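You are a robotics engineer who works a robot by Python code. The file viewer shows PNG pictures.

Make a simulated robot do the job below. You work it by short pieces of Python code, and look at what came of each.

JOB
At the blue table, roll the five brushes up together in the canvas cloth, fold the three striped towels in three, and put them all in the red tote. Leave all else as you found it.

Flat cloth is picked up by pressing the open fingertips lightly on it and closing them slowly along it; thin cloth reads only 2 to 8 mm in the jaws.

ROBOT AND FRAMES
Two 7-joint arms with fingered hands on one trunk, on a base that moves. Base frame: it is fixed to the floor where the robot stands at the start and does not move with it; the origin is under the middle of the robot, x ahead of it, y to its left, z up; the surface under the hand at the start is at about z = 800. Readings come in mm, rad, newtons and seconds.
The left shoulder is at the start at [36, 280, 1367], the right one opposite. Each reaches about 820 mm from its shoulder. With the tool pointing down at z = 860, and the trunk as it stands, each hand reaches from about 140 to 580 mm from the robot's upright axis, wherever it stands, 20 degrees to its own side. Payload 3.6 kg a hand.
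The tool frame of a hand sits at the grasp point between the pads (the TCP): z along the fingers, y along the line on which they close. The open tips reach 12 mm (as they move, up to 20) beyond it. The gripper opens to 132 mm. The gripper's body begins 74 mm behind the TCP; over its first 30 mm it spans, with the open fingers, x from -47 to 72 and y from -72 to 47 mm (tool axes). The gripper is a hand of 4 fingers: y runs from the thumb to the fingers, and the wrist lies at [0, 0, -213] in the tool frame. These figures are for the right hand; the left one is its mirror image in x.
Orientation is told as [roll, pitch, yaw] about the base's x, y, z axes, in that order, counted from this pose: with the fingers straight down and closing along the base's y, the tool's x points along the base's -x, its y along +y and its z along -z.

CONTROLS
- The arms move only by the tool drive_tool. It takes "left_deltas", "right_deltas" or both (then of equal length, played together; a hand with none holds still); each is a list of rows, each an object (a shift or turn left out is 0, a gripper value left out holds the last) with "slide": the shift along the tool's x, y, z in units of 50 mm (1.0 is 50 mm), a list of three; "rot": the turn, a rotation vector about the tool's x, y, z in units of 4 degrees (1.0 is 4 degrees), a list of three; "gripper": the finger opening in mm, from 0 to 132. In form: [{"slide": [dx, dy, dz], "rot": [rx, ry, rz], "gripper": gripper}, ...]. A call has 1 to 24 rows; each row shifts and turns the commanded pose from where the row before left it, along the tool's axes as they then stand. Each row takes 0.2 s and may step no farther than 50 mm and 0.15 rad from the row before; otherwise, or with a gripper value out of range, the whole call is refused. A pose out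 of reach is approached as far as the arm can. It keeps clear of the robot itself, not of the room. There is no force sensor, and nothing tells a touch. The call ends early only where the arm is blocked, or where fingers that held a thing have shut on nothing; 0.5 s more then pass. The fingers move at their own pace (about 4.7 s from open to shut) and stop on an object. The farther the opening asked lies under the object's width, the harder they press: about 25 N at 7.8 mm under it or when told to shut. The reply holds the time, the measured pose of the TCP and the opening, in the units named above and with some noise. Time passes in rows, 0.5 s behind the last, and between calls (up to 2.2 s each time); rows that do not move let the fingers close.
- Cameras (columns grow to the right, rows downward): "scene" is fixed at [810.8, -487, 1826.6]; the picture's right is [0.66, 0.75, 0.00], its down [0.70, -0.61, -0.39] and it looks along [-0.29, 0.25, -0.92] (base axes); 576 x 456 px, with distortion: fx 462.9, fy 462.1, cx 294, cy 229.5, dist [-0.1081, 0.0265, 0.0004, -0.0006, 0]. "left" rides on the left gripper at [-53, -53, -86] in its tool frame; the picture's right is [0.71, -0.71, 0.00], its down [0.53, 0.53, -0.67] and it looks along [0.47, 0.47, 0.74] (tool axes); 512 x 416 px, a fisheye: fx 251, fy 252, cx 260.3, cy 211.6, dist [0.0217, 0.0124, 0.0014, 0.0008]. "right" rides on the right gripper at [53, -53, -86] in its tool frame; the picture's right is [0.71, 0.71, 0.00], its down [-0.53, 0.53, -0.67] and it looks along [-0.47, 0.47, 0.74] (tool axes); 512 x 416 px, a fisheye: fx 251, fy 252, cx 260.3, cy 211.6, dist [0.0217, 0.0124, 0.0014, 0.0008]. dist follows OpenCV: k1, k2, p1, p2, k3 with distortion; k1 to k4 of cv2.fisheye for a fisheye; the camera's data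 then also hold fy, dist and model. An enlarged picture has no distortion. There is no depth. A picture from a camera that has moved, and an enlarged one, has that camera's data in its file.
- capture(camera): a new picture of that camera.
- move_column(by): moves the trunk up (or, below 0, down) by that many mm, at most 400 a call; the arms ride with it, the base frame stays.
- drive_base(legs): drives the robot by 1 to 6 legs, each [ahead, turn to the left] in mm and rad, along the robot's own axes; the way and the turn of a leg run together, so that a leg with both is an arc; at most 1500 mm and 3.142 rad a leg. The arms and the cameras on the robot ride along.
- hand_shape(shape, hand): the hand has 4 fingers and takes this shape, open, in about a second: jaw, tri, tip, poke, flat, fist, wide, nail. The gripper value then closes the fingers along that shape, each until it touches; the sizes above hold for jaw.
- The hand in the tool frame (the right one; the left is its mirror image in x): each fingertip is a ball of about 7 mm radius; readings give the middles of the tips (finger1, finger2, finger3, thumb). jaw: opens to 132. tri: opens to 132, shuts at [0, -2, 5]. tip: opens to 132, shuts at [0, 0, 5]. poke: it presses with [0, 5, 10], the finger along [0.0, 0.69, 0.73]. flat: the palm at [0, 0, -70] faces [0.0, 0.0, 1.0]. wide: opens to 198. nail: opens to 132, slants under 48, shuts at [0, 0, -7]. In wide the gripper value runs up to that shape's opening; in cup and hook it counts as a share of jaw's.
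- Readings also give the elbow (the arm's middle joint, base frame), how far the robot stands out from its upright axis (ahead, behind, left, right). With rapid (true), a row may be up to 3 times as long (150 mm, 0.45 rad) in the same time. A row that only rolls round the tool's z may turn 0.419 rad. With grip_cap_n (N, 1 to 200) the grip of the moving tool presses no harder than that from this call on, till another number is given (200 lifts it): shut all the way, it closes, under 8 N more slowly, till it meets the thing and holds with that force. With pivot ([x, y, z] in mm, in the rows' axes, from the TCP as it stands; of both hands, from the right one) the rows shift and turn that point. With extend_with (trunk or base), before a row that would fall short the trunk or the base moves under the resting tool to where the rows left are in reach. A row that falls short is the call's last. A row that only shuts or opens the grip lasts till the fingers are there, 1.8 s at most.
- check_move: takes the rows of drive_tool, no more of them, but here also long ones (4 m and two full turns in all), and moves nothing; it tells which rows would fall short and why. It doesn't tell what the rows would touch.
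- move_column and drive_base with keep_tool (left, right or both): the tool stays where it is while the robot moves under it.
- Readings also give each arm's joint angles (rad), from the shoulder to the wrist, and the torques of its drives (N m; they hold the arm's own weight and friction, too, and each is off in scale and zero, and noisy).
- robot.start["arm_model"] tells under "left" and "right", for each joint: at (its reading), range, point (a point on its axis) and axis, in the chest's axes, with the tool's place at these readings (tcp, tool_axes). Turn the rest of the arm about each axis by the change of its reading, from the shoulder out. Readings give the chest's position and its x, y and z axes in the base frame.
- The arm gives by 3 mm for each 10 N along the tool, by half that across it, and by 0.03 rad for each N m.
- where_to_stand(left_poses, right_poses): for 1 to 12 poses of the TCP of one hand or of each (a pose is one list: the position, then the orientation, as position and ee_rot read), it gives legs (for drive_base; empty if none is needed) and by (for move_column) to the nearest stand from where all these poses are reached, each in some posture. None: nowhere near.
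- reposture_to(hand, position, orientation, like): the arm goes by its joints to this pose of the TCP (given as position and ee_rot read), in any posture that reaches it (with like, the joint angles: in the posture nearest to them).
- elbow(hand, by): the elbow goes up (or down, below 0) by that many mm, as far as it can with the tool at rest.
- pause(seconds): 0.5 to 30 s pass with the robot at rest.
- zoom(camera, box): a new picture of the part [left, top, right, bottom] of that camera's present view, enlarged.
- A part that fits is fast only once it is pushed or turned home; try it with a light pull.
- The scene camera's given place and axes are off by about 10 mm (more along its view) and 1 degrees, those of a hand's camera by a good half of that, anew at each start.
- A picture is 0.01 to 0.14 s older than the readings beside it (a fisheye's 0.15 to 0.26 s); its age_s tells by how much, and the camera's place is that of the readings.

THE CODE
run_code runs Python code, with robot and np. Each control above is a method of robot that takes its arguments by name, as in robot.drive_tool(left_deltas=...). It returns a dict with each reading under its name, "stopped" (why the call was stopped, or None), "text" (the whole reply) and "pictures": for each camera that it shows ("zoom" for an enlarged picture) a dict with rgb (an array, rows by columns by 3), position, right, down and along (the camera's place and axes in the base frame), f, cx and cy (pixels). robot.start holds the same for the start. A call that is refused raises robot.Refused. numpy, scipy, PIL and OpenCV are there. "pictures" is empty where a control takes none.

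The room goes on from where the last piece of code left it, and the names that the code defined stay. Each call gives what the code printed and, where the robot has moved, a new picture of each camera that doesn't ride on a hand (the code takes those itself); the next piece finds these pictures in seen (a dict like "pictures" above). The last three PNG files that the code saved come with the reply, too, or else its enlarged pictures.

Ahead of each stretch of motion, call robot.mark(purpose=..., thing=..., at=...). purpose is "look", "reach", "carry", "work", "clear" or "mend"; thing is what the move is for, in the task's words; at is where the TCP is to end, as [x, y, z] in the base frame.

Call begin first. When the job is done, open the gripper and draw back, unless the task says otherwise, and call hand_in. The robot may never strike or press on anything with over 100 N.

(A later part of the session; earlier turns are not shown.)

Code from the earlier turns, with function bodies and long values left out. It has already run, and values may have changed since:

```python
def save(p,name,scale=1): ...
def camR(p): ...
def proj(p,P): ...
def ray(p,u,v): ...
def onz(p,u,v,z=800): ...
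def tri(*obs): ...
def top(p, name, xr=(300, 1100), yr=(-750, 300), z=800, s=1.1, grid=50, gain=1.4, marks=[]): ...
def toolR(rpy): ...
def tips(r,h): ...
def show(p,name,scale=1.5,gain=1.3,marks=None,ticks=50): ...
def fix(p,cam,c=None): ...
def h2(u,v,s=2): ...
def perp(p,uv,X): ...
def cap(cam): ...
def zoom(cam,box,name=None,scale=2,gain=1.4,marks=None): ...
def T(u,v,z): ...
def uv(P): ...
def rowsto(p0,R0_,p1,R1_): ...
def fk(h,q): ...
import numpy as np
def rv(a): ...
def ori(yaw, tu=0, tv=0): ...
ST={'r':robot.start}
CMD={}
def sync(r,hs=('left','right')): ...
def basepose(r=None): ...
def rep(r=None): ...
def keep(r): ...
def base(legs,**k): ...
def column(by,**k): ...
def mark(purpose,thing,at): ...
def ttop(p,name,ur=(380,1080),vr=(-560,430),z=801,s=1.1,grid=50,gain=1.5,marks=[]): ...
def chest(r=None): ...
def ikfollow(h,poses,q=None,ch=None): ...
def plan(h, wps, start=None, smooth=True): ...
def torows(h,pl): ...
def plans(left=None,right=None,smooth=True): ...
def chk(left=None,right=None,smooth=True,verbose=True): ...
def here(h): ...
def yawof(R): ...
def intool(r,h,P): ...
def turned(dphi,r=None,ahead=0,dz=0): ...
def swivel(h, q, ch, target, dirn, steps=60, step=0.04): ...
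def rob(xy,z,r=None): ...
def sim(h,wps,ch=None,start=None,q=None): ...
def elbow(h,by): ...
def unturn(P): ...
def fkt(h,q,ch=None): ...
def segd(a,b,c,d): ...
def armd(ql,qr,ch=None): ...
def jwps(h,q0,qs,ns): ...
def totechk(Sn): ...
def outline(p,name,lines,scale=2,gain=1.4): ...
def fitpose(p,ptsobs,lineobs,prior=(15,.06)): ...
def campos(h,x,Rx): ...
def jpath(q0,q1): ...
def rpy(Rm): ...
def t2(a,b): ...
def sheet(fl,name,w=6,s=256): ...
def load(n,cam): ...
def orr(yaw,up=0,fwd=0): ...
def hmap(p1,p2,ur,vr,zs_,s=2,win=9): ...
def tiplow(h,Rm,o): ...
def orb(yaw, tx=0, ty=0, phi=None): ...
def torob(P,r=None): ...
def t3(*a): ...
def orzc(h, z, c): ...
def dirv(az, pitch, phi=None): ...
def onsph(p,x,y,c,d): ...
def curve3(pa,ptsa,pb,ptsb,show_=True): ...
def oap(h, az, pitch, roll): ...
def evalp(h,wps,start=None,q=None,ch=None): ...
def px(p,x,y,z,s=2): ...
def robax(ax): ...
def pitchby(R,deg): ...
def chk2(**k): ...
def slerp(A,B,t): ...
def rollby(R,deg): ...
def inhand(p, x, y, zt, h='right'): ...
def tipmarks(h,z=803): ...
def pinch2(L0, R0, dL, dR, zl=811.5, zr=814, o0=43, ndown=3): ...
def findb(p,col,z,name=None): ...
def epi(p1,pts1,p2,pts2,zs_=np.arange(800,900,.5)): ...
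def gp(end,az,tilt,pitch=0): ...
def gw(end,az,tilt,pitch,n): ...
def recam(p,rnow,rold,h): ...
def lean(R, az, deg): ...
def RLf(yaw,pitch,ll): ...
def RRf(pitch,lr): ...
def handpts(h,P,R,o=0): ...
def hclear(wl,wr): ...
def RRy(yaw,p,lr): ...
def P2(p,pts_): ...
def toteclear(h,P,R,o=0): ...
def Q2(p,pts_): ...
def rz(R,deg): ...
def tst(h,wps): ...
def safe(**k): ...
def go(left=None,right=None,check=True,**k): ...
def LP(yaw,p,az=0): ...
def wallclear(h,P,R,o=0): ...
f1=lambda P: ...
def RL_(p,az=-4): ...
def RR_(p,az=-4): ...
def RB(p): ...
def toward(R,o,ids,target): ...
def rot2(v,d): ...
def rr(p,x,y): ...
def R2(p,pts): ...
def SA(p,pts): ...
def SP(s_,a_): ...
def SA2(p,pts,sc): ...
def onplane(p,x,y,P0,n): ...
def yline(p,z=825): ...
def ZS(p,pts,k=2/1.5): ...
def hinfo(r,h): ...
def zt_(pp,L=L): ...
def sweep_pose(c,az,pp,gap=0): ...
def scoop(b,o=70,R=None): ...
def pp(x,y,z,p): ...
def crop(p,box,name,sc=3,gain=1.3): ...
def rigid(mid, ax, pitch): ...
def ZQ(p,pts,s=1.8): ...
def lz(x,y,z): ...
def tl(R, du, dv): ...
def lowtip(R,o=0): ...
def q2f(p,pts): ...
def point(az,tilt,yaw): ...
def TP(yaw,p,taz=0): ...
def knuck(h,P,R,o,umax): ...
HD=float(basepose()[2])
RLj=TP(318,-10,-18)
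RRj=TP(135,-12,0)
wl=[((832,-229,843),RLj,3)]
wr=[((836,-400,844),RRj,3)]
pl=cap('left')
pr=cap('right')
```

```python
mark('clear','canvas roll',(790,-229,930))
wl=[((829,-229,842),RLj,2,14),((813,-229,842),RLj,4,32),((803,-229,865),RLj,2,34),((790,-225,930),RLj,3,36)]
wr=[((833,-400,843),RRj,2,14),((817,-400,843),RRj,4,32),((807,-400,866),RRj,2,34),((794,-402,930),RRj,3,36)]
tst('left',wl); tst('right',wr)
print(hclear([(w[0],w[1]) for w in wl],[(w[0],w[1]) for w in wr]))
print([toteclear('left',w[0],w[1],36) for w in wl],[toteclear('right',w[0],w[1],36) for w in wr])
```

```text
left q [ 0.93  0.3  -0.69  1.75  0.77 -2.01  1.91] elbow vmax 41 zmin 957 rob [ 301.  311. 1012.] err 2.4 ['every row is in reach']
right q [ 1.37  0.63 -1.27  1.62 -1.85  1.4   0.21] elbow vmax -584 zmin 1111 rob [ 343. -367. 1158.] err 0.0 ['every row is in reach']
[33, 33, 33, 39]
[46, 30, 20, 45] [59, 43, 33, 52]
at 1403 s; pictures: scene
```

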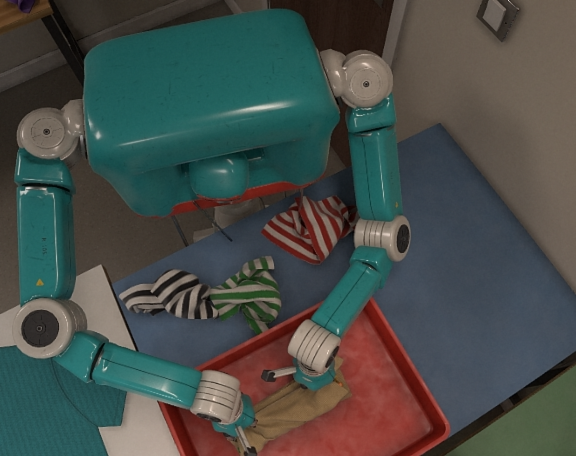

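```python
RLk=TP(318,-20,-12)
wl=[((829,-229,842),RLj,2,14),((813,-229,842),RLj,4,32),((803,-229,865),RLj,2,34),((795,-225,930),RLk,3,36)]
tst('left',wl)
print([toteclear('left',w[0],w[1],36) for w in wl], hclear([(w[0],w[1]) for w in wl],[(w[0],w[1]) for w in wr]))
r=go(left=wl,right=wr)
pz=zoom('scene',[195,320,435,456],'a.png',1.8,1.0)
pl=cap('left'); show(pl,'b.png',1.8,1.2)
pr=cap('right'); show(pr,'c.png',1.8,1.2)
```

```text
left q [ 0.84  0.25 -0.68  1.86  0.51 -2.01  1.95] elbow vmax 39 zmin 957 rob [284. 304. 988.] err 3.7 ['every row is in reach']
[46, 30, 20, 46] [33, 33, 33, 40]
t 1406.0 stopped None base [ 330.3 -178.2  -15.4] chest [ 336. -180. 1176.] out [580.0, 260.0, 380.0, 430.0]
  left [ 794.4 -224.2  930. ] err [-0.6  0.8  0. ] 0.002 open 38.0 elbow [692.  44. 995.] q [ 0.87  0.28 -0.71  1.87  0.56 -2.01  1.99]
  right [ 793.  -401.9  930.2] err [-1.   0.1  0.2] 0.003 open 35.5 elbow [ 563. -624. 1159.] q [ 1.37  0.64 -1.27  1.62 -1.85  1.4   0.21]
at 1406 s; pictures: scene, a.png, b.png, c.png
```

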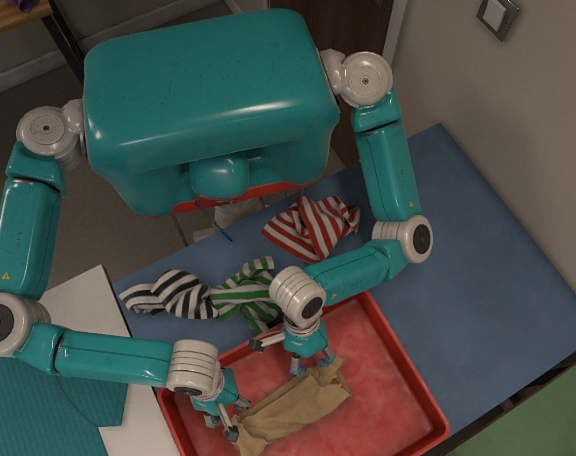

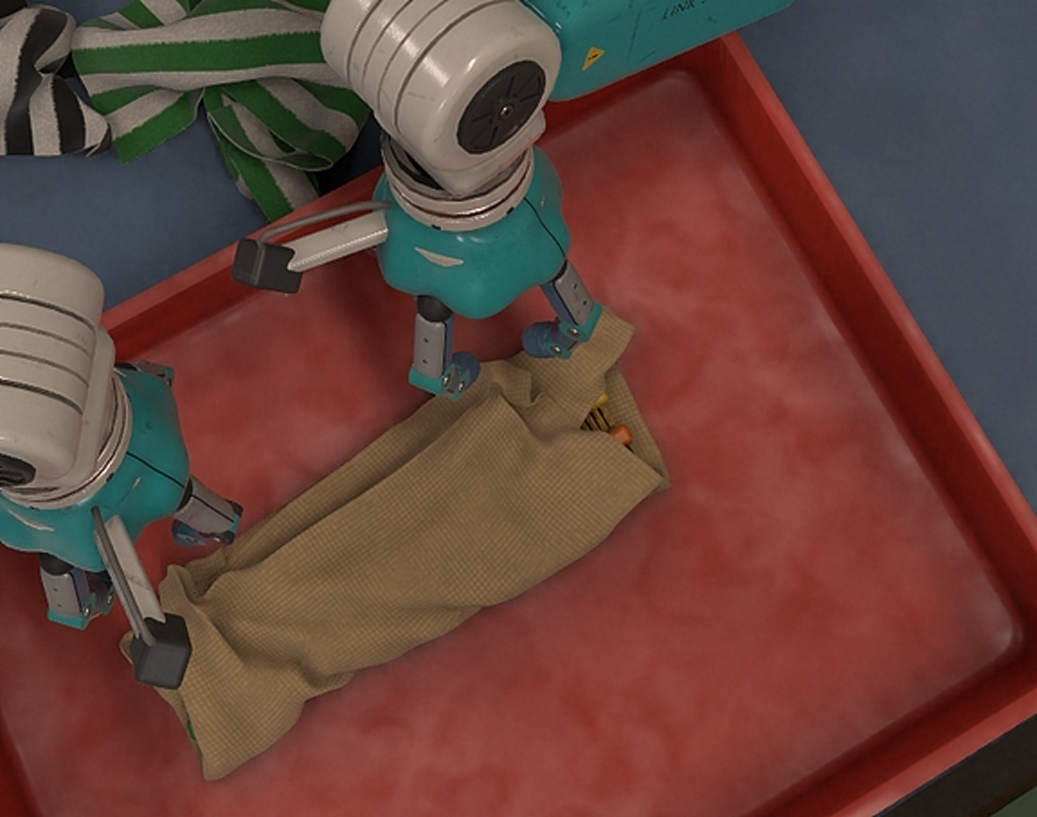

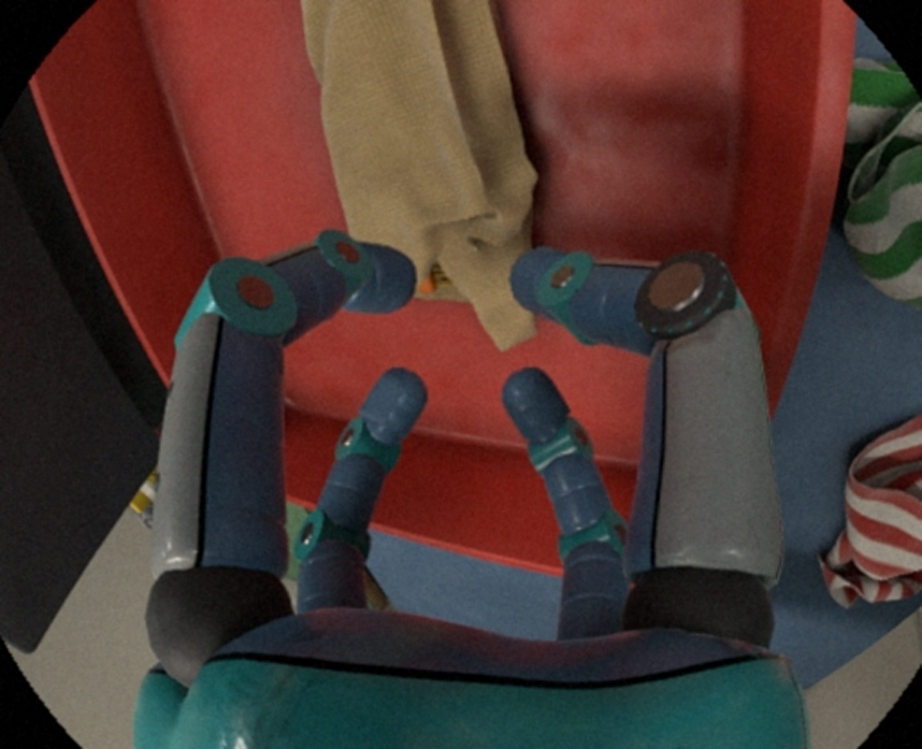

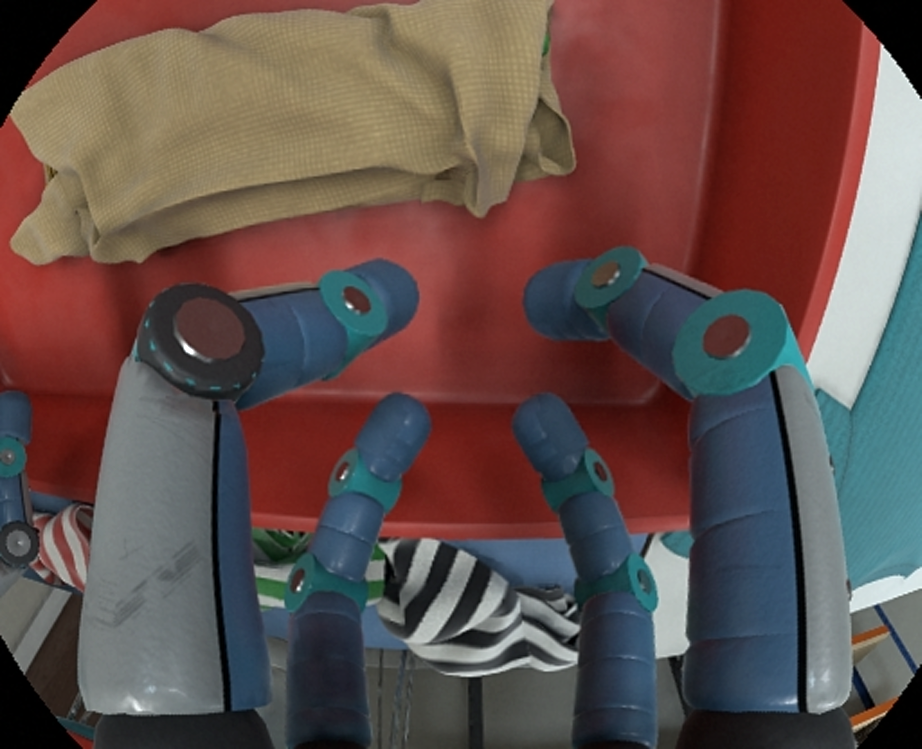

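```python
pa=zoom('scene',[250,180,380,280],'a.png',2.0,1.2)
pb=zoom('scene',[190,245,300,345],'b.png',2.0,1.2)
pc=zoom('scene',[110,250,230,340],'c.png',2.0,1.2)
print(pa['rgb'].shape,pb['rgb'].shape,pc['rgb'].shape)
```

```text
(454, 576, 3) (454, 576, 3) (454, 576, 3)
at 1406 s; pictures: a.png, b.png, c.png
```

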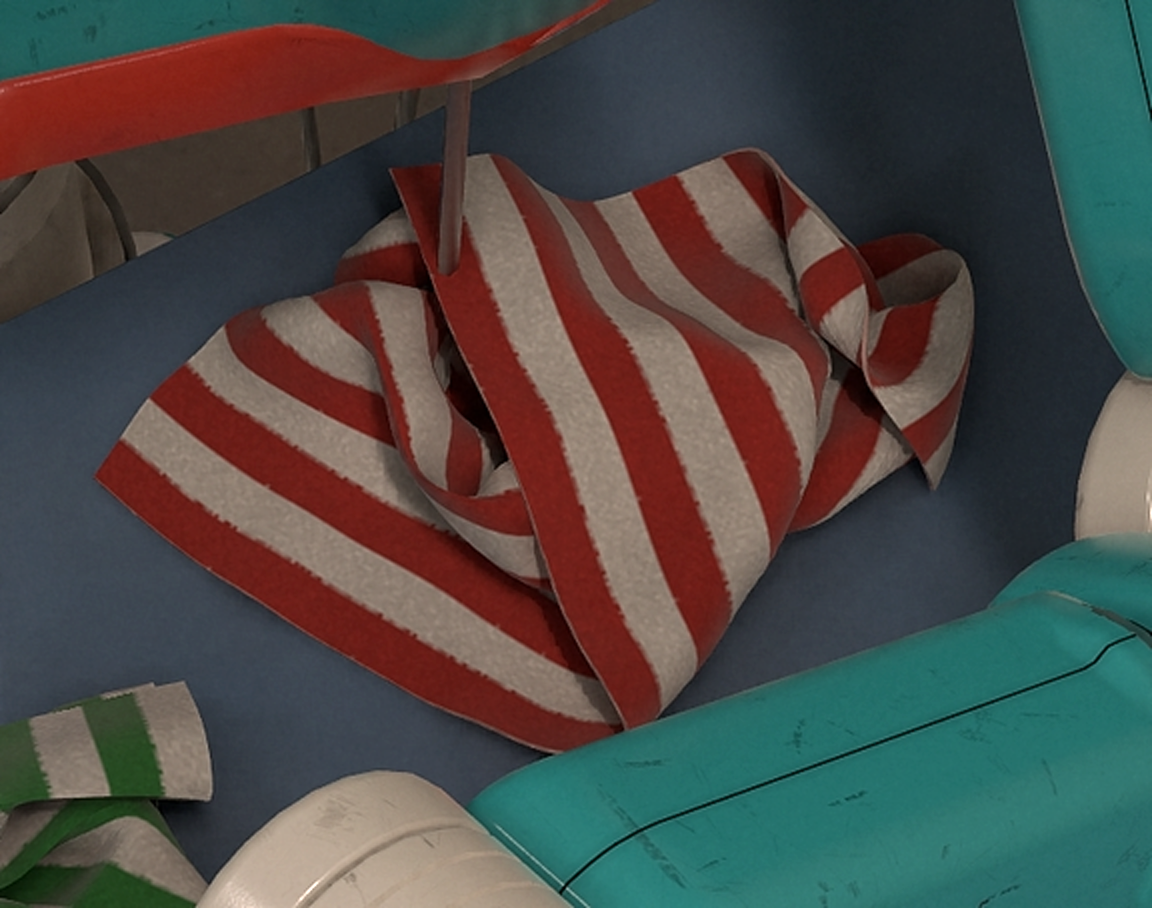

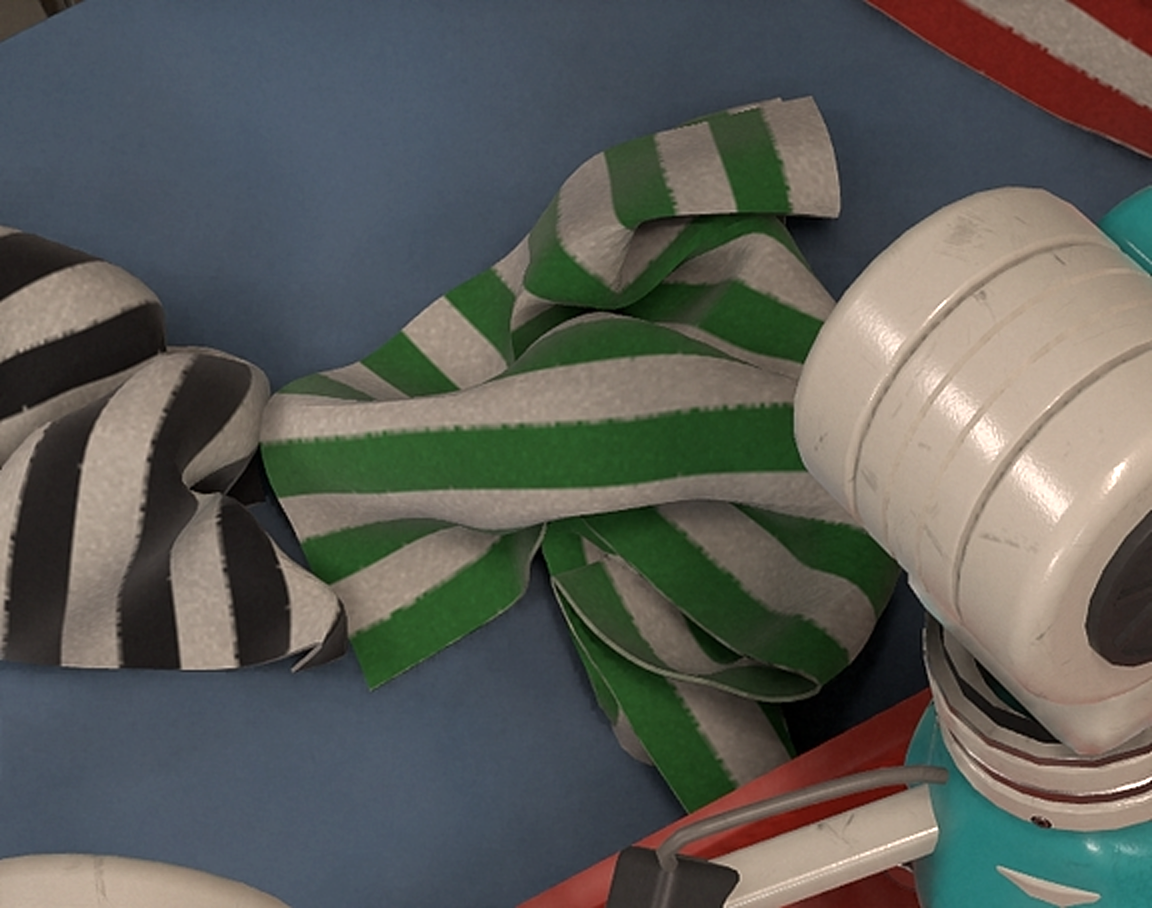

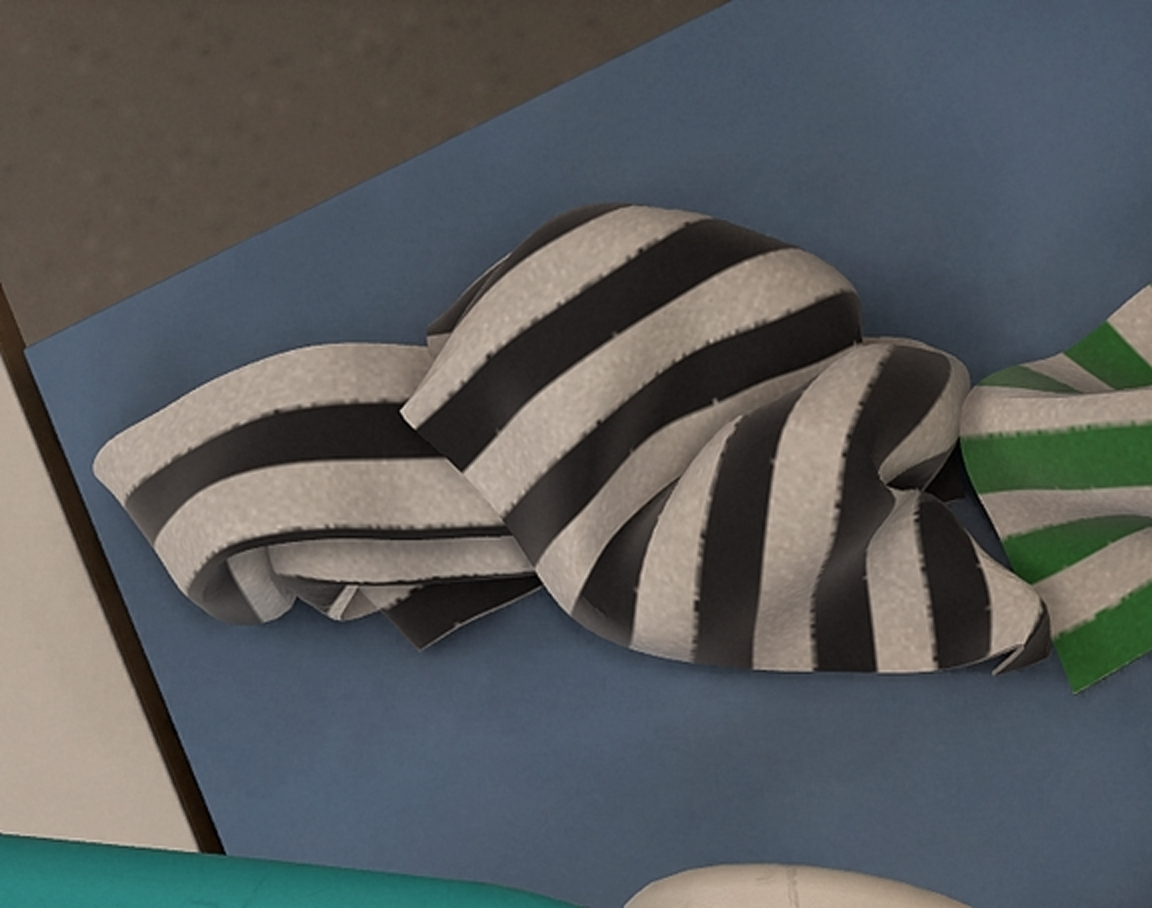

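```python
print('red', Q2(pa,[(97,478,803),(600,745,806),(390,168,830),(935,490,815),(120,440,803),(152,398,804),(188,362,806),(225,325,810)]))
print('green', Q2(pb,[(370,688,803),(812,97,810),(780,99,803),(838,217,815),(690,812,803),(350,635,803),(330,585,804),(302,540,808)]))
print('black', Q2(pc,[(400,412,835),(995,675,805),(422,652,803),(93,465,803),(632,648,810),(695,662,810),(752,668,810),(815,670,810),(876,671,810),(936,668,810),(990,655,810)]))
print(robot.start['arm_model']['left'].keys() if isinstance(robot.start['arm_model']['left'],dict) else type(robot.start['arm_model']['left']))
for h in ('left','right'):
    print(h,[j['range'] for j in robot.start['arm_model'][h]['joints']] if 'joints' in robot.start['arm_model'][h] else robot.start['arm_model'][h])
print(ST['r']['text'])
```

```text
red [(471, -171), (605, -89), (438, -61), (588, 26), (463, -160), (457, -146), (453, -133), (450, -119)]
green [(621, -347), (537, -178), (531, -185), (572, -188), (687, -291), (606, -346), (592, -345), (580, -346)]
black [(490, -459), (608, -362), (536, -482), (453, -536), (562, -436), (572, -424), (580, -413), (588, -399), (595, -387), (601, -374), (605, -361)]
dict_keys(['at', 'range', 'point', 'axis', 'slides', 'tcp', 'tool_axes'])
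left {'at': [0.89169, 0.23056, -0.98751, 1.46992, -2.27085, 1.70955, -0.39165], 'range': [[-1.15192, 2.96706], [-0.40143, 2.56563], [-2.56563, 2.56563], [0.03491, 2.51327], [-2.86234, 2.86234], [-2.00713, 2.00713], [-3.00197, 3.00197]], 'point': [[18.9, 214.6, 1.5], [34.5, 280.5, 8.6], [107.2, 291.6, -49.2], [285.7, 290.3, -178.5], [342.1, 212.1, -184.6], [416.0, 32.7, -158.1], [416.1, 32.9, -213.1]], 'axis': [[0.0002, -0.9554, -0.2955], [0.6274, -0.2299, 0.744], [-0.7768, -0.1189, 0.6184], [-0.5533, -0.3401, -0.7604], [-0.3774, 0.9161, -0.1351], [0.9244, 0.3814, 0.0041], [-0.0026, -0.0045, 1.0]], 'slides': [False, False, False, False, False, False, False], 'tcp': [416.6, 33.6, -371.0], 'tool_axes': [[-1.0, 0.0003, -0.0026], [0.0003, 1.0, 0.0045], [0.0026, 0.0045, -1.0]]}
right {'at': [0.54105, 1.05941, -0.73513, 1.77099, 1.13883, -1.49383, -0.89221], 'range': [[-1.15192, 2.96706], [-0.40143, 2.56563], [-2.56563, 2.56563], [0.03491, 2.51327], [-2.86234, 2.86234], [-2.00713, 2.00713], [-3.00197, 3.00197]], 'point': [[18.9, -214.5, 1.5], [29.2, -281.7, 4.3], [64.2, -360.5, -32.2], [171.4, -530.8, -122.0], [259.2, -495.2, -141.0], [412.3, -374.0, -155.8], [412.5, -374.1, -210.8]], 'axis': [[-0.0002, -0.9553, 0.2956], [-0.8568, -0.1522, -0.4927], [0.3739, -0.8415, -0.3901], [0.3112, -0.2824, 0.9074], [0.782, 0.6187, -0.0756], [0.6208, -0.784, 0.0045], [0.0038, -0.0027, -1.0]], 'slides': [False, False, False, False, False, False, False], 'tcp': [413.1, -374.6, -368.7], 'tool_axes': [[-1.0, 0.0089, -0.0039], [0.0089, 1.0, -0.0027], [0.0038, -0.0027, -1.0]]}
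time: 1406.0
left_position: [727.7, -389.6, 930.0]
left_ee_rot: [0.237, -0.258, -1.189]
left_opening: 38.0
left_shape: jaw
left_fingertips: [[-24.0, 0.1, 4.8], [0.0, 24.6, 4.5], [23.9, 0.4, 4.9], [0.2, -25.4, 4.8]]
left_joint angles: [0.866, 0.283, -0.71, 1.868, 0.555, -2.011, 1.991]
left_joint torques: [11.74, 1.41, 4.28, 2.97, -0.25, -0.08, 0.14]
left_elbow: [685.0, -105.1, 995.0]
right_position: [688.2, -562.8, 930.2]
right_ee_rot: [-0.149, 0.15, 2.131]
right_opening: 35.5
right_shape: jaw
right_fingertips: [[24.0, -0.5, 4.7], [-0.3, 24.1, 5.9], [-23.9, 0.1, 4.7], [0.2, -26.5, 6.7]]
right_joint angles: [1.37, 0.635, -1.272, 1.625, -1.854, 1.403, 0.211]
right_joint torques: [15.35, 2.42, 6.77, -0.1, -0.12, 0.02, 0.07]
right_elbow: [416.1, -730.1, 1159.0]
left joints allow a turn about the tool's z of: [5.585, -0.873]
right joints allow a turn about the tool's z of: [3.142, -3.142]
trunk travel left (down, up): [-454.0, 222.0]
robot x, y, heading: [284.3, -245.0, -0.486]
stands out: [580.0, 260.0, 380.0, 430.0]
chest position: [289.6, -248.3, 1176.2]
chest axes: [[0.8831, -0.4687, -0.0208], [0.4688, 0.8833, 0.0], [0.0183, -0.0098, 0.9998]]
at 1406 s; pictures: none, as the robot has not moved
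```

```python
def simbase(legs,p0=None,d=41):
    u,v,h=basepose() if p0 is None else p0
    h=np.radians(h); P=np.array([u+d*np.cos(h),v+d*np.sin(h)])
    for a,t in legs:
        for i in range(100):
            h+=np.radians(t)/200; P=P+a/100*np.array([np.cos(h),np.sin(h)]); h+=np.radians(t)/200
        print(np.round(P-d*np.array([np.cos(h),np.sin(h)])),round(np.degrees(h),1))
simbase([[-90,-25],[-125,40]])
print()
simbase([[-70,-25],[-60,0],[-85,40]])
import dis
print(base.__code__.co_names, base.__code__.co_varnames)
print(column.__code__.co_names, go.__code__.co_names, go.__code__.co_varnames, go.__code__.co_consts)
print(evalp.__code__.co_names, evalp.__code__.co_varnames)
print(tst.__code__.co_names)
```

```text
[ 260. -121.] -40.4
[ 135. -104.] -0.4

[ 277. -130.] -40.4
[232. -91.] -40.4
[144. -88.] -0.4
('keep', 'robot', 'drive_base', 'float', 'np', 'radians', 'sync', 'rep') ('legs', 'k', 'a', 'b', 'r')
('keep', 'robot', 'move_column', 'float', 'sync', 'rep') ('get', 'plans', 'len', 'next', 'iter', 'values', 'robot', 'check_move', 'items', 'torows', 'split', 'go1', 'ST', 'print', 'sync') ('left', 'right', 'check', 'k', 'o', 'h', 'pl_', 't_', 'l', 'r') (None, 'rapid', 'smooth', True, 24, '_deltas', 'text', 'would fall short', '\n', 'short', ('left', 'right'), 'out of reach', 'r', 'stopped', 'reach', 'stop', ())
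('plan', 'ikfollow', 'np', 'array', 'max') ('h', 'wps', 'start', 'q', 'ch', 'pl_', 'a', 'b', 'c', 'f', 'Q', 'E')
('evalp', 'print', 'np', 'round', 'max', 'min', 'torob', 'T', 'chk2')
at 1406 s; pictures: none, as the robot has not moved
```

```python
mark('reach','red striped towel',(590,-10,1055))
r=column(125)
r=base([[-70,-25],[-60,0],[-85,40]])
HD=float(basepose()[2]); print(HD)
pl=cap('left'); show(pl,'b.png',2,1.2)
pr=cap('right'); show(pr,'c.png',2,1.2)
pa=zoom('scene',[250,180,380,280],'a.png',2.0,1.2)
```

```text
t 1408.0 stopped None base [ 330.3 -178.2  -15.4] chest [ 333. -180. 1302.] out [580.0, 260.0, 370.0, 420.0]
  left [ 795.  -225.1 1054. ] err [0. 0. 0.] 0.000 open 38.0 elbow [ 686.   42. 1118.] q [ 0.84  0.26 -0.7   1.85  0.53 -2.01  1.96]
  right [ 793.7 -401.8 1053.7] err [0. 0. 0.] 0.000 open 35.5 elbow [ 560. -620. 1281.] q [ 1.34  0.62 -1.26  1.6  -1.86  1.41  0.19]
t 1412.7 stopped None base [148.9 -95.3  -0.3] chest [ 149.  -97. 1302.] out [580.0, 260.0, 370.0, 420.0]
  left [ 606.3  -18.4 1054.8] err [0. 0. 0.] 0.000 open 38.0 elbow [ 430.  210. 1118.] q [ 0.84  0.26 -0.7   1.85  0.53 -2.01  1.96]
  right [ 651.8 -189.9 1055.1] err [0. 0. 0.] 0.000 open 35.5 elbow [ 484. -462. 1282.] q [ 1.35  0.62 -1.26  1.6  -1.86  1.41  0.19]
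-0.2623672723911935
at 1413 s; pictures: scene, b.png, c.png, a.png
```

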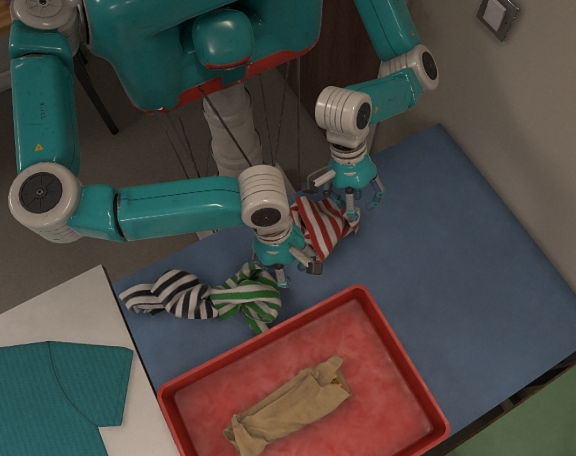

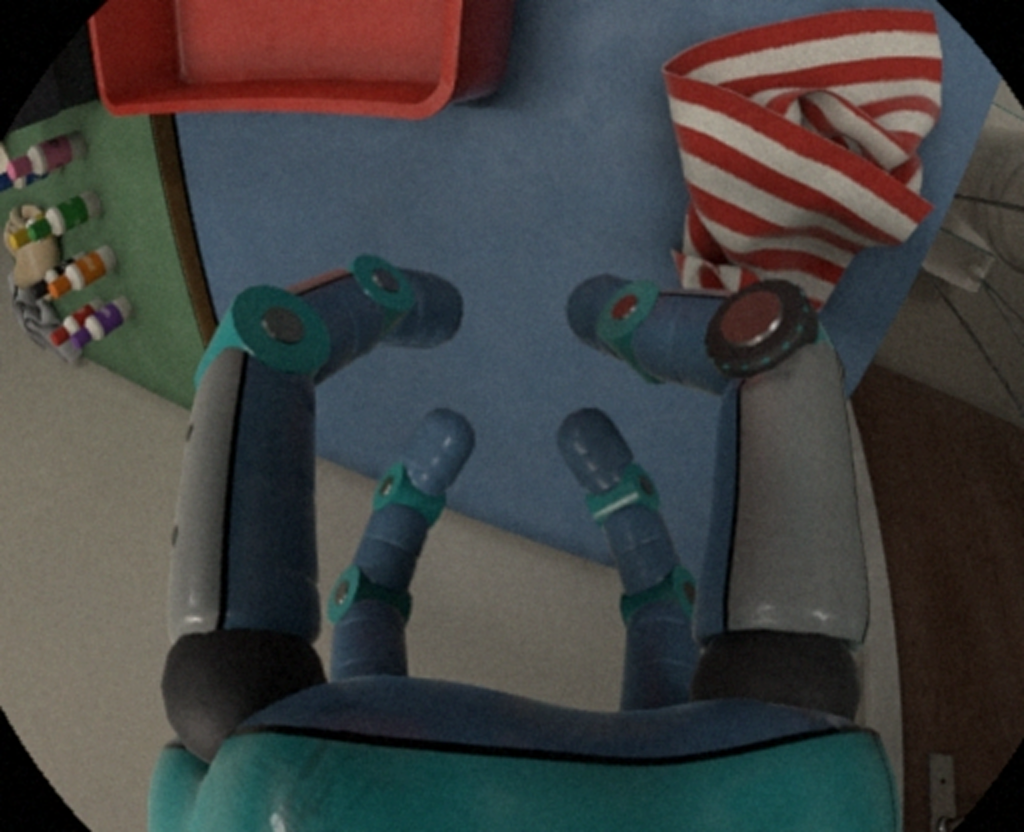

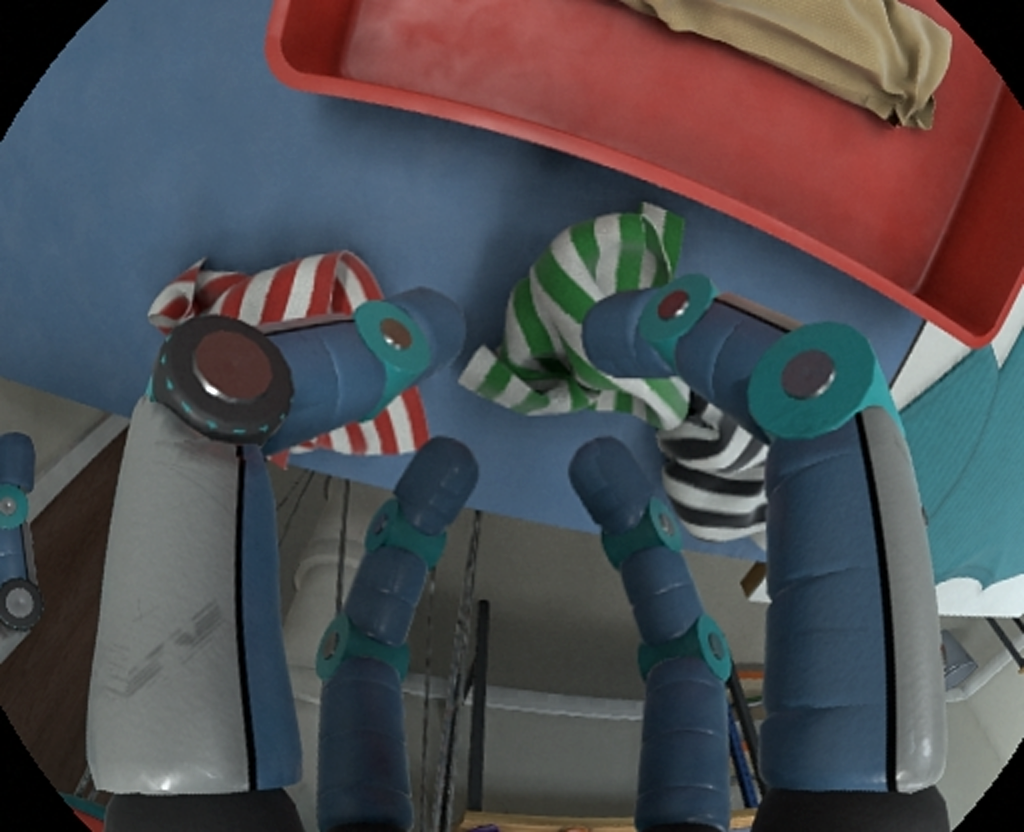

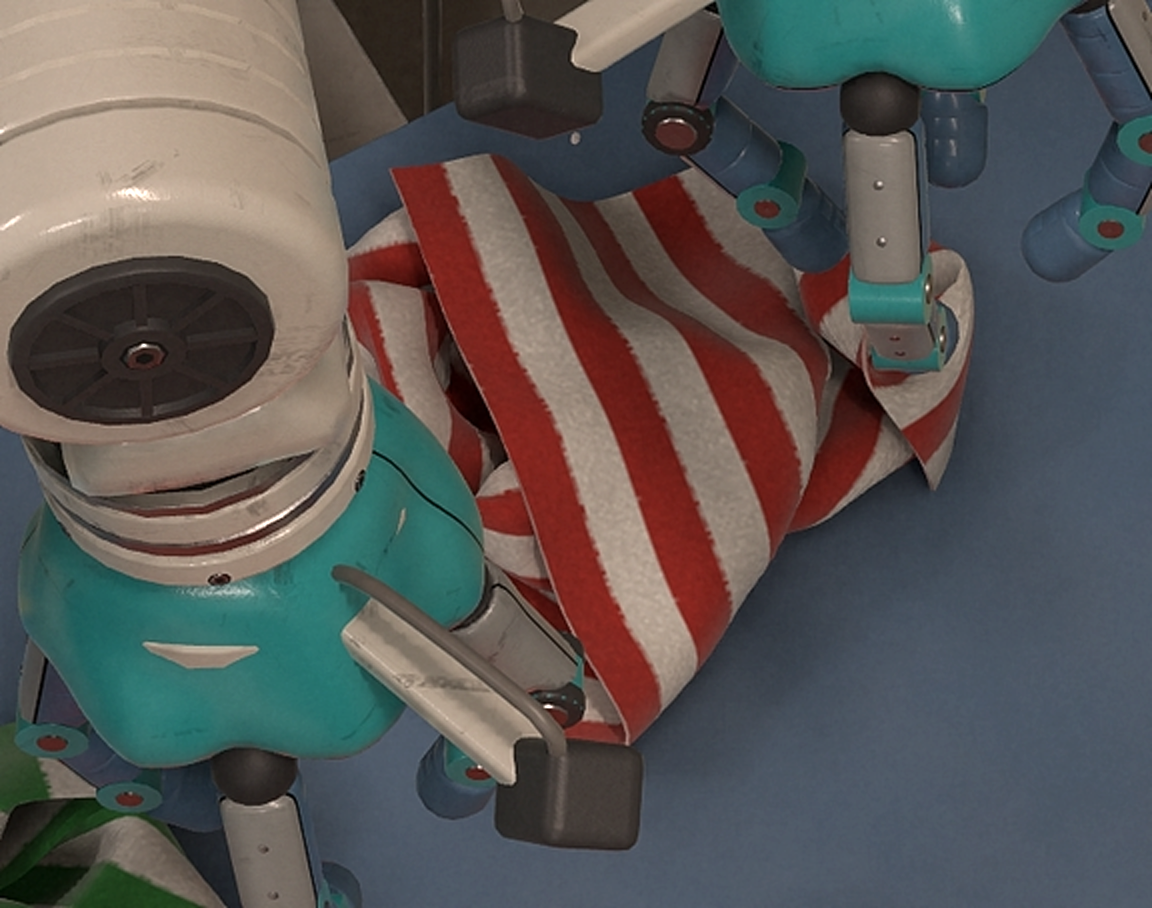

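```python
print('B',t3((pa,390,168),(pl,933,208)))
print('A',t3((pa,97,478),(pl,934,12)))
print('C',t3((pa,935,490),(pl,672,251),(pr,206,258)))
print('C',t3((pa,935,490),(pr,206,258)))
print('F',t3((pa,627,742),(pl,663,68)))
print('B2',t3((pa,493,154),(pl,887,245)))
print('B3',t3((pa,443,165),(pl,908,238)))
zl=zoom('left',[320,0,490,175],'b.png',2,1.3)
zr=zoom('right',[60,110,160,190],'c.png',2,1.3)
```

```text
uv [435. -59. 822.] rob [286.  38. 822.] [1.0, 1.0]
B [ 412.655 -151.025  822.135]
uv [ 467. -169.  795.] rob [318. -73. 795.] [0.3, 0.3]
A [ 419.599 -265.796  794.639]
uv [584.  31. 802.] rob [434. 129. 802.] [1.7, 1.2, 1.4]
C [576.71  -94.641 801.858]
uv [587.  26. 812.] rob [438. 124. 812.] [0.0, 0.0]
C [ 579.413 -100.3    812.257]
uv [612. -85. 822.] rob [463.  12. 822.] [0.2, 0.2]
F [ 579.819 -214.618  822.373]
uv [435. -21. 787.] rob [285.  76. 787.] [5.3, 5.3]
B2 [ 420.061 -113.65   786.845]
uv [393. -17. 711.] rob [244.  79. 711.] [1.0, 1.0]
B3 [ 380.232 -101.342  710.856]
at 1413 s; pictures: b.png, c.png
```

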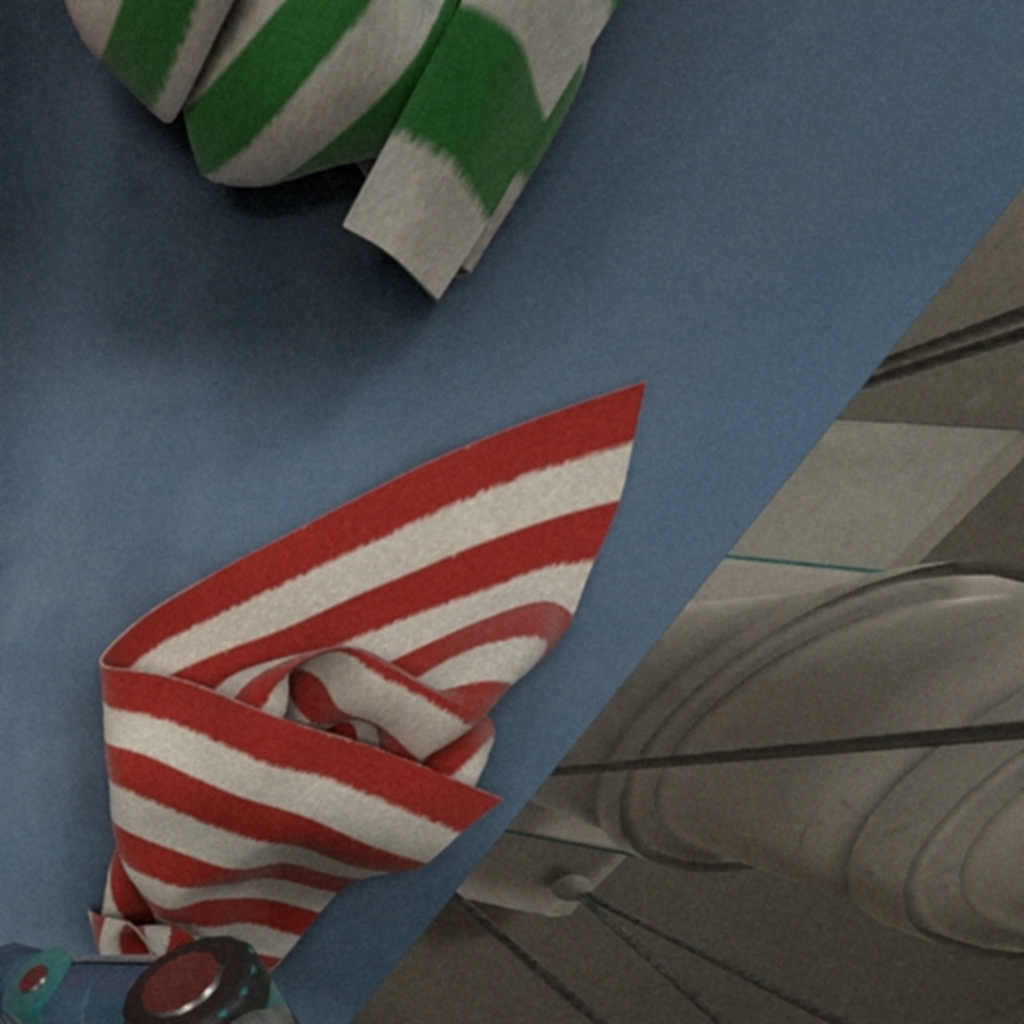

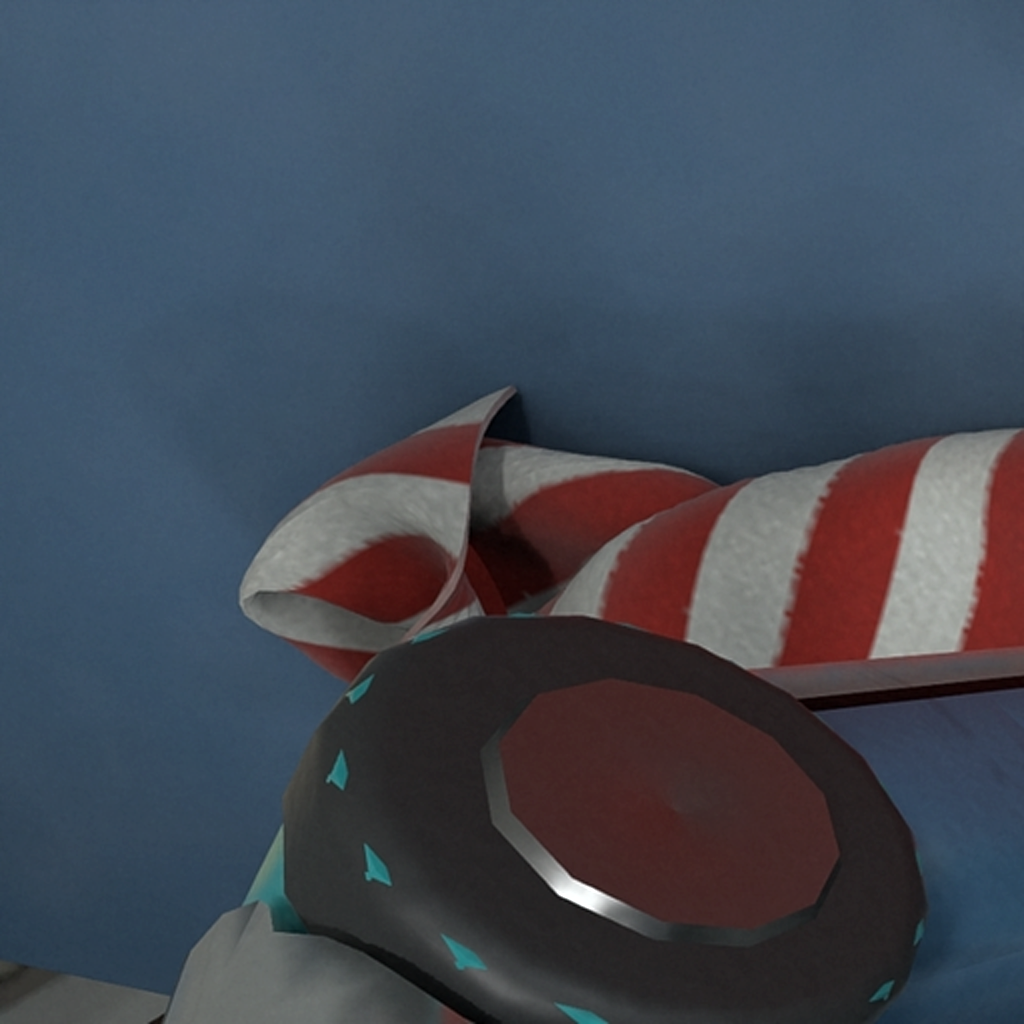

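```python
for n,a,b in [('C0',(935,490),(513,387)),('C1',(920,460),(487,423)),('C2',(900,430),(472,481)),('C3',(870,383),(463,560)),('loop',(962,258),(243,603))]:
    print(n); t3((pa,)+a,(zr,)+b)
for n,a,b in [('B0',(390,168),(501,800)),('B1',(443,165),(459,832)),('B2',(493,154),(425,863)),('A',(97,478),(645,383)),('F',(627,742),(102,660)),('C0',(935,490),(89,910))]:
    print(n); t3((pa,)+a,(zl,)+b)
```

```text
C0
uv [587.  27. 809.] rob [437. 125. 809.] [0.4, 0.4]
C1
uv [582.  24. 822.] rob [433. 122. 822.] [1.3, 1.3]
C2
uv [575.  21. 834.] rob [426. 118. 834.] [1.0, 1.0]
C3
uv [562.  19. 841.] rob [413. 116. 841.] [1.4, 1.4]
loop
uv [542.  61. 838.] rob [392. 158. 838.] [1.1, 1.1]
B0
uv [437. -60. 826.] rob [288.  37. 826.] [0.7, 0.7]
B1
uv [443. -46. 827.] rob [294.  50. 827.] [0.5, 0.5]
B2
uv [448. -33. 829.] rob [299.  63. 829.] [0.5, 0.5]
A
uv [ 467. -169.  794.] rob [318. -73. 794.] [0.0, 0.0]
F
uv [612. -85. 820.] rob [463.  13. 820.] [0.2, 0.2]
C0
uv [583.  32. 796.] rob [433. 129. 796.] [0.3, 0.3]
at 1413 s; pictures: none, as the robot has not moved
```

```python
sync(ST['r'])
RA=TP(162,0,0)
wr=[((500,-150,930),TP(158,-4,0),6,38),((480,-135,850),RA,3,38)]
tst('right',wr)
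tst('right',wr+[((480,-135,815),RA,2),((490,-120,900),RA,3),((560,-80,1180),tl(TP(150,-15,0),0,-30),10)])
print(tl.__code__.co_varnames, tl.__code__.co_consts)
Rt=tl(TP(150,-15,0),0,-30); print(np.round([uv(np.array(T(0,0,0))+Rt[:,i]) for i in range(3)],2))
for az,p in [(-60,-70),(-75,-80),(-45,-80)]:
    RW=TP(315,p,az)
    wl=[((520,110,1010),RW,12,46)]
    print(az,p); tst('left',wl)
```

```text
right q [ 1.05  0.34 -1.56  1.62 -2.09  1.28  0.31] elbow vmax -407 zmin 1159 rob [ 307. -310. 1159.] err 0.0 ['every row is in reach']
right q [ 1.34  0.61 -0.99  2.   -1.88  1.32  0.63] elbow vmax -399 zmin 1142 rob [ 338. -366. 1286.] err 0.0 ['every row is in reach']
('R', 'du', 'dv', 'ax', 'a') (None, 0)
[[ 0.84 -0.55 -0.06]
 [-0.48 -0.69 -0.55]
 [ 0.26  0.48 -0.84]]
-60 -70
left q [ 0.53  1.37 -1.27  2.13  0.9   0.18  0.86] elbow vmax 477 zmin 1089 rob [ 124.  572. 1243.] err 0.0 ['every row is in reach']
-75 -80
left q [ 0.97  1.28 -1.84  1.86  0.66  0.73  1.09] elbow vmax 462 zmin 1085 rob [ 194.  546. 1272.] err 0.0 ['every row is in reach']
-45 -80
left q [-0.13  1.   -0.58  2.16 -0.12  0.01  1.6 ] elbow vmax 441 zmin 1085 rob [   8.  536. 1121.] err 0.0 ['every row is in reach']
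at 1413 s; pictures: scene
```

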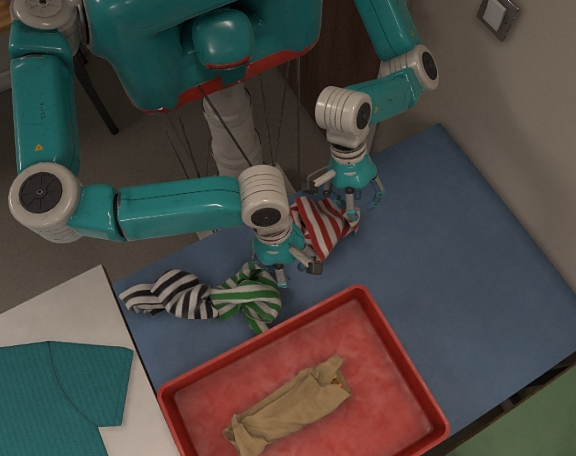

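```python
o=evalp('left',[((600,60,1010),TP(315,-70,-20),12,46)])
print(type(o), [np.shape(x) for x in o] if isinstance(o,tuple) else None)
def q1(h,wps,**k):
    o=evalp(h,wps,**k)
    return o
for P,az,p in [((620,60,1010),-20,-70),((620,40,1010),-35,-75),((640,20,1010),-45,-80),((640,-60,1010),-45,-85),((640,-60,1010),-70,-85),((600,-120,1010),-70,-85),((600,-120,1010),-45,-85),((600,-120,1010),-90,-85)]:
    print(P,az,p,end=' '); tst('left',[(P,TP(315,p,az),14,46)])
```

```text
<class 'tuple'> [(12, 7), (12, 3), ()]
(620, 60, 1010) -20 -70 left q [ 0.33  0.77 -0.9   2.13 -0.31 -0.86  1.93] elbow vmax 379 zmin 1085 rob [ 136.  475. 1085.] err 0.0 ['every row is in reach']
(620, 40, 1010) -35 -75 left q [ 0.27  0.77 -0.8   2.03 -0.16 -0.45  1.7 ] elbow vmax 384 zmin 1081 rob [ 120.  480. 1081.] err 0.0 ['every row is in reach']
(640, 20, 1010) -45 -80 left q [ 0.35  0.76 -0.82  1.85  0.06 -0.15  1.5 ] elbow vmax 376 zmin 1085 rob [ 143.  472. 1086.] err 0.0 ['every row is in reach']
(640, -60, 1010) -45 -85 left q [ 0.36  0.51 -0.84  1.76 -0.34 -0.18  1.73] elbow vmax 323 zmin 1047 rob [ 154.  407. 1047.] err 0.0 ['every row is in reach']
(640, -60, 1010) -70 -85 left q [ 0.94  0.76 -1.51  1.51  0.77  0.45  1.12] elbow vmax 361 zmin 1082 rob [ 272.  436. 1179.] err 0.0 ['every row is in reach']
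(600, -120, 1010) -70 -85 left q [ 0.73  0.63 -1.25  1.62  0.46  0.18  1.22] elbow vmax 329 zmin 1076 rob [ 242.  416. 1118.] err 0.0 ['every row is in reach']
(600, -120, 1010) -45 -85 left q [ 0.38  0.42 -0.98  1.8  -0.6  -0.35  1.93] elbow vmax 294 zmin 1036 rob [ 157.  378. 1036.] err 0.0 ['every row is in reach']
(600, -120, 1010) -90 -85 left q [ 0.58  0.38 -0.73  1.31  2.16 -0.87 -0.79] elbow vmax 337 zmin 1068 rob [ 218.  358. 1068.] err 0.0 ['every row is in reach']
at 1413 s; pictures: scene
```

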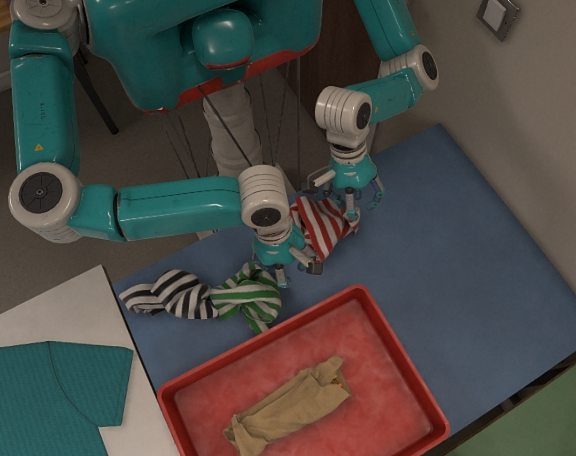

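```python
RA=TP(342,-3,0)
wl=[((520,-100,930),TP(338,-8,0),6,38),((480,-135,850),RA,3,38),((480,-135,812),RA,2)]
tst('left',wl)
wl2=wl+[((495,-115,900),TP(330,-8,0),3),((540,-60,1040),TP(240,-25,0),12),((590,-20,1190),TP(140,-45,0),13)]
o=evalp('left',wl2); print(np.round(o[0][-1],2),np.round(o[0][:,5].min(),2),o[1][:,1].max(),o[2])
for P,az,p,yw in [((600,-200,1010),60,-75,135),((600,-200,1010),80,-80,135),((600,-200,1010),60,-75,225),((590,-60,990),70,-85,135),((590,-60,990),70,-85,225),((590,-60,990),45,-85,225),((590,-60,990),100,-85,225)]:
    print(P,az,p,yw,end=' '); tst('right',[(P,TP(yw,p,az),20,46)])
```

```text
left q [ 0.51 -0.09 -0.96  1.29  0.31 -1.59  2.36] elbow vmax 199 zmin 1039 rob [ 179.  214. 1039.] err 0.2 ['every row is in reach']
[ 1.63  0.71 -1.35  2.22  0.93 -1.67 -0.42] -2.01 263.4816840692281 0.15119586701580798
(600, -200, 1010) 60 -75 135 right q [ 0.62  0.95 -1.15  1.88 -2.86 -0.01 -0.1 ] elbow vmax -475 zmin 1157 rob [ 192. -506. 1157.] err 0.0 ['every row is in reach']
(600, -200, 1010) 80 -80 135 right q [ 0.45  0.71 -0.71  1.56 -0.9   0.76 -2.31] elbow vmax -477 zmin 1093 rob [ 174. -461. 1093.] err 0.0 ['every row is in reach']
(600, -200, 1010) 60 -75 225 right q [ 0.62  0.95 -1.15  1.88 -2.85 -0.01 -1.68] elbow vmax -469 zmin 1091 rob [ 192. -506. 1157.] err 26.5 ['right hand would fall short: row 11, 12, 13, 14, 15, 16 (row 11: joint 5 at its end (1 is at the shoulder); short by 3.0 mm and 0.087 rad; another posture of the arm reac']
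(590, -60, 990) 70 -85 135 right q [ 0.68  0.55 -1.22  1.56 -2.86 -0.19 -0.24] elbow vmax -471 zmin 1098 rob [ 232. -401. 1098.] err 0.0 ['every row is in reach']
(590, -60, 990) 70 -85 225 right q [ 0.68  0.55 -1.22  1.56 -2.86 -0.19 -1.81] elbow vmax -465 zmin 1033 rob [ 232. -401. 1098.] err 83.4 ['right hand would fall short: row 9, 10, 11, 12, 13, 14, 15, 16, 17, 18, 19, 20 (row 9: joint 5 at its end (1 is at the shoulder); short by 4.0 mm and 0.07 rad; another po']
(590, -60, 990) 45 -85 225 right q [ 1.89 -0.4  -2.57  1.76 -2.86  1.62  1.02] elbow vmax -150 zmin 1265 rob [ 262.  -58. 1311.] err 54.9 ["right hand would fall short: row 13, 14, 15, 16, 17, 18, 19, 20 (row 13: the arm would meet the robot's body; short by 8.0 mm and 0.105 rad; another posture of the arm re"]
(590, -60, 990) 100 -85 225 right q [ 1.11  0.44 -1.7   1.05 -2.86 -0.94 -1.52] elbow vmax -433 zmin 1127 rob [ 315. -336. 1181.] err 3.8 ['every row is in reach']
at 1413 s; pictures: scene
```

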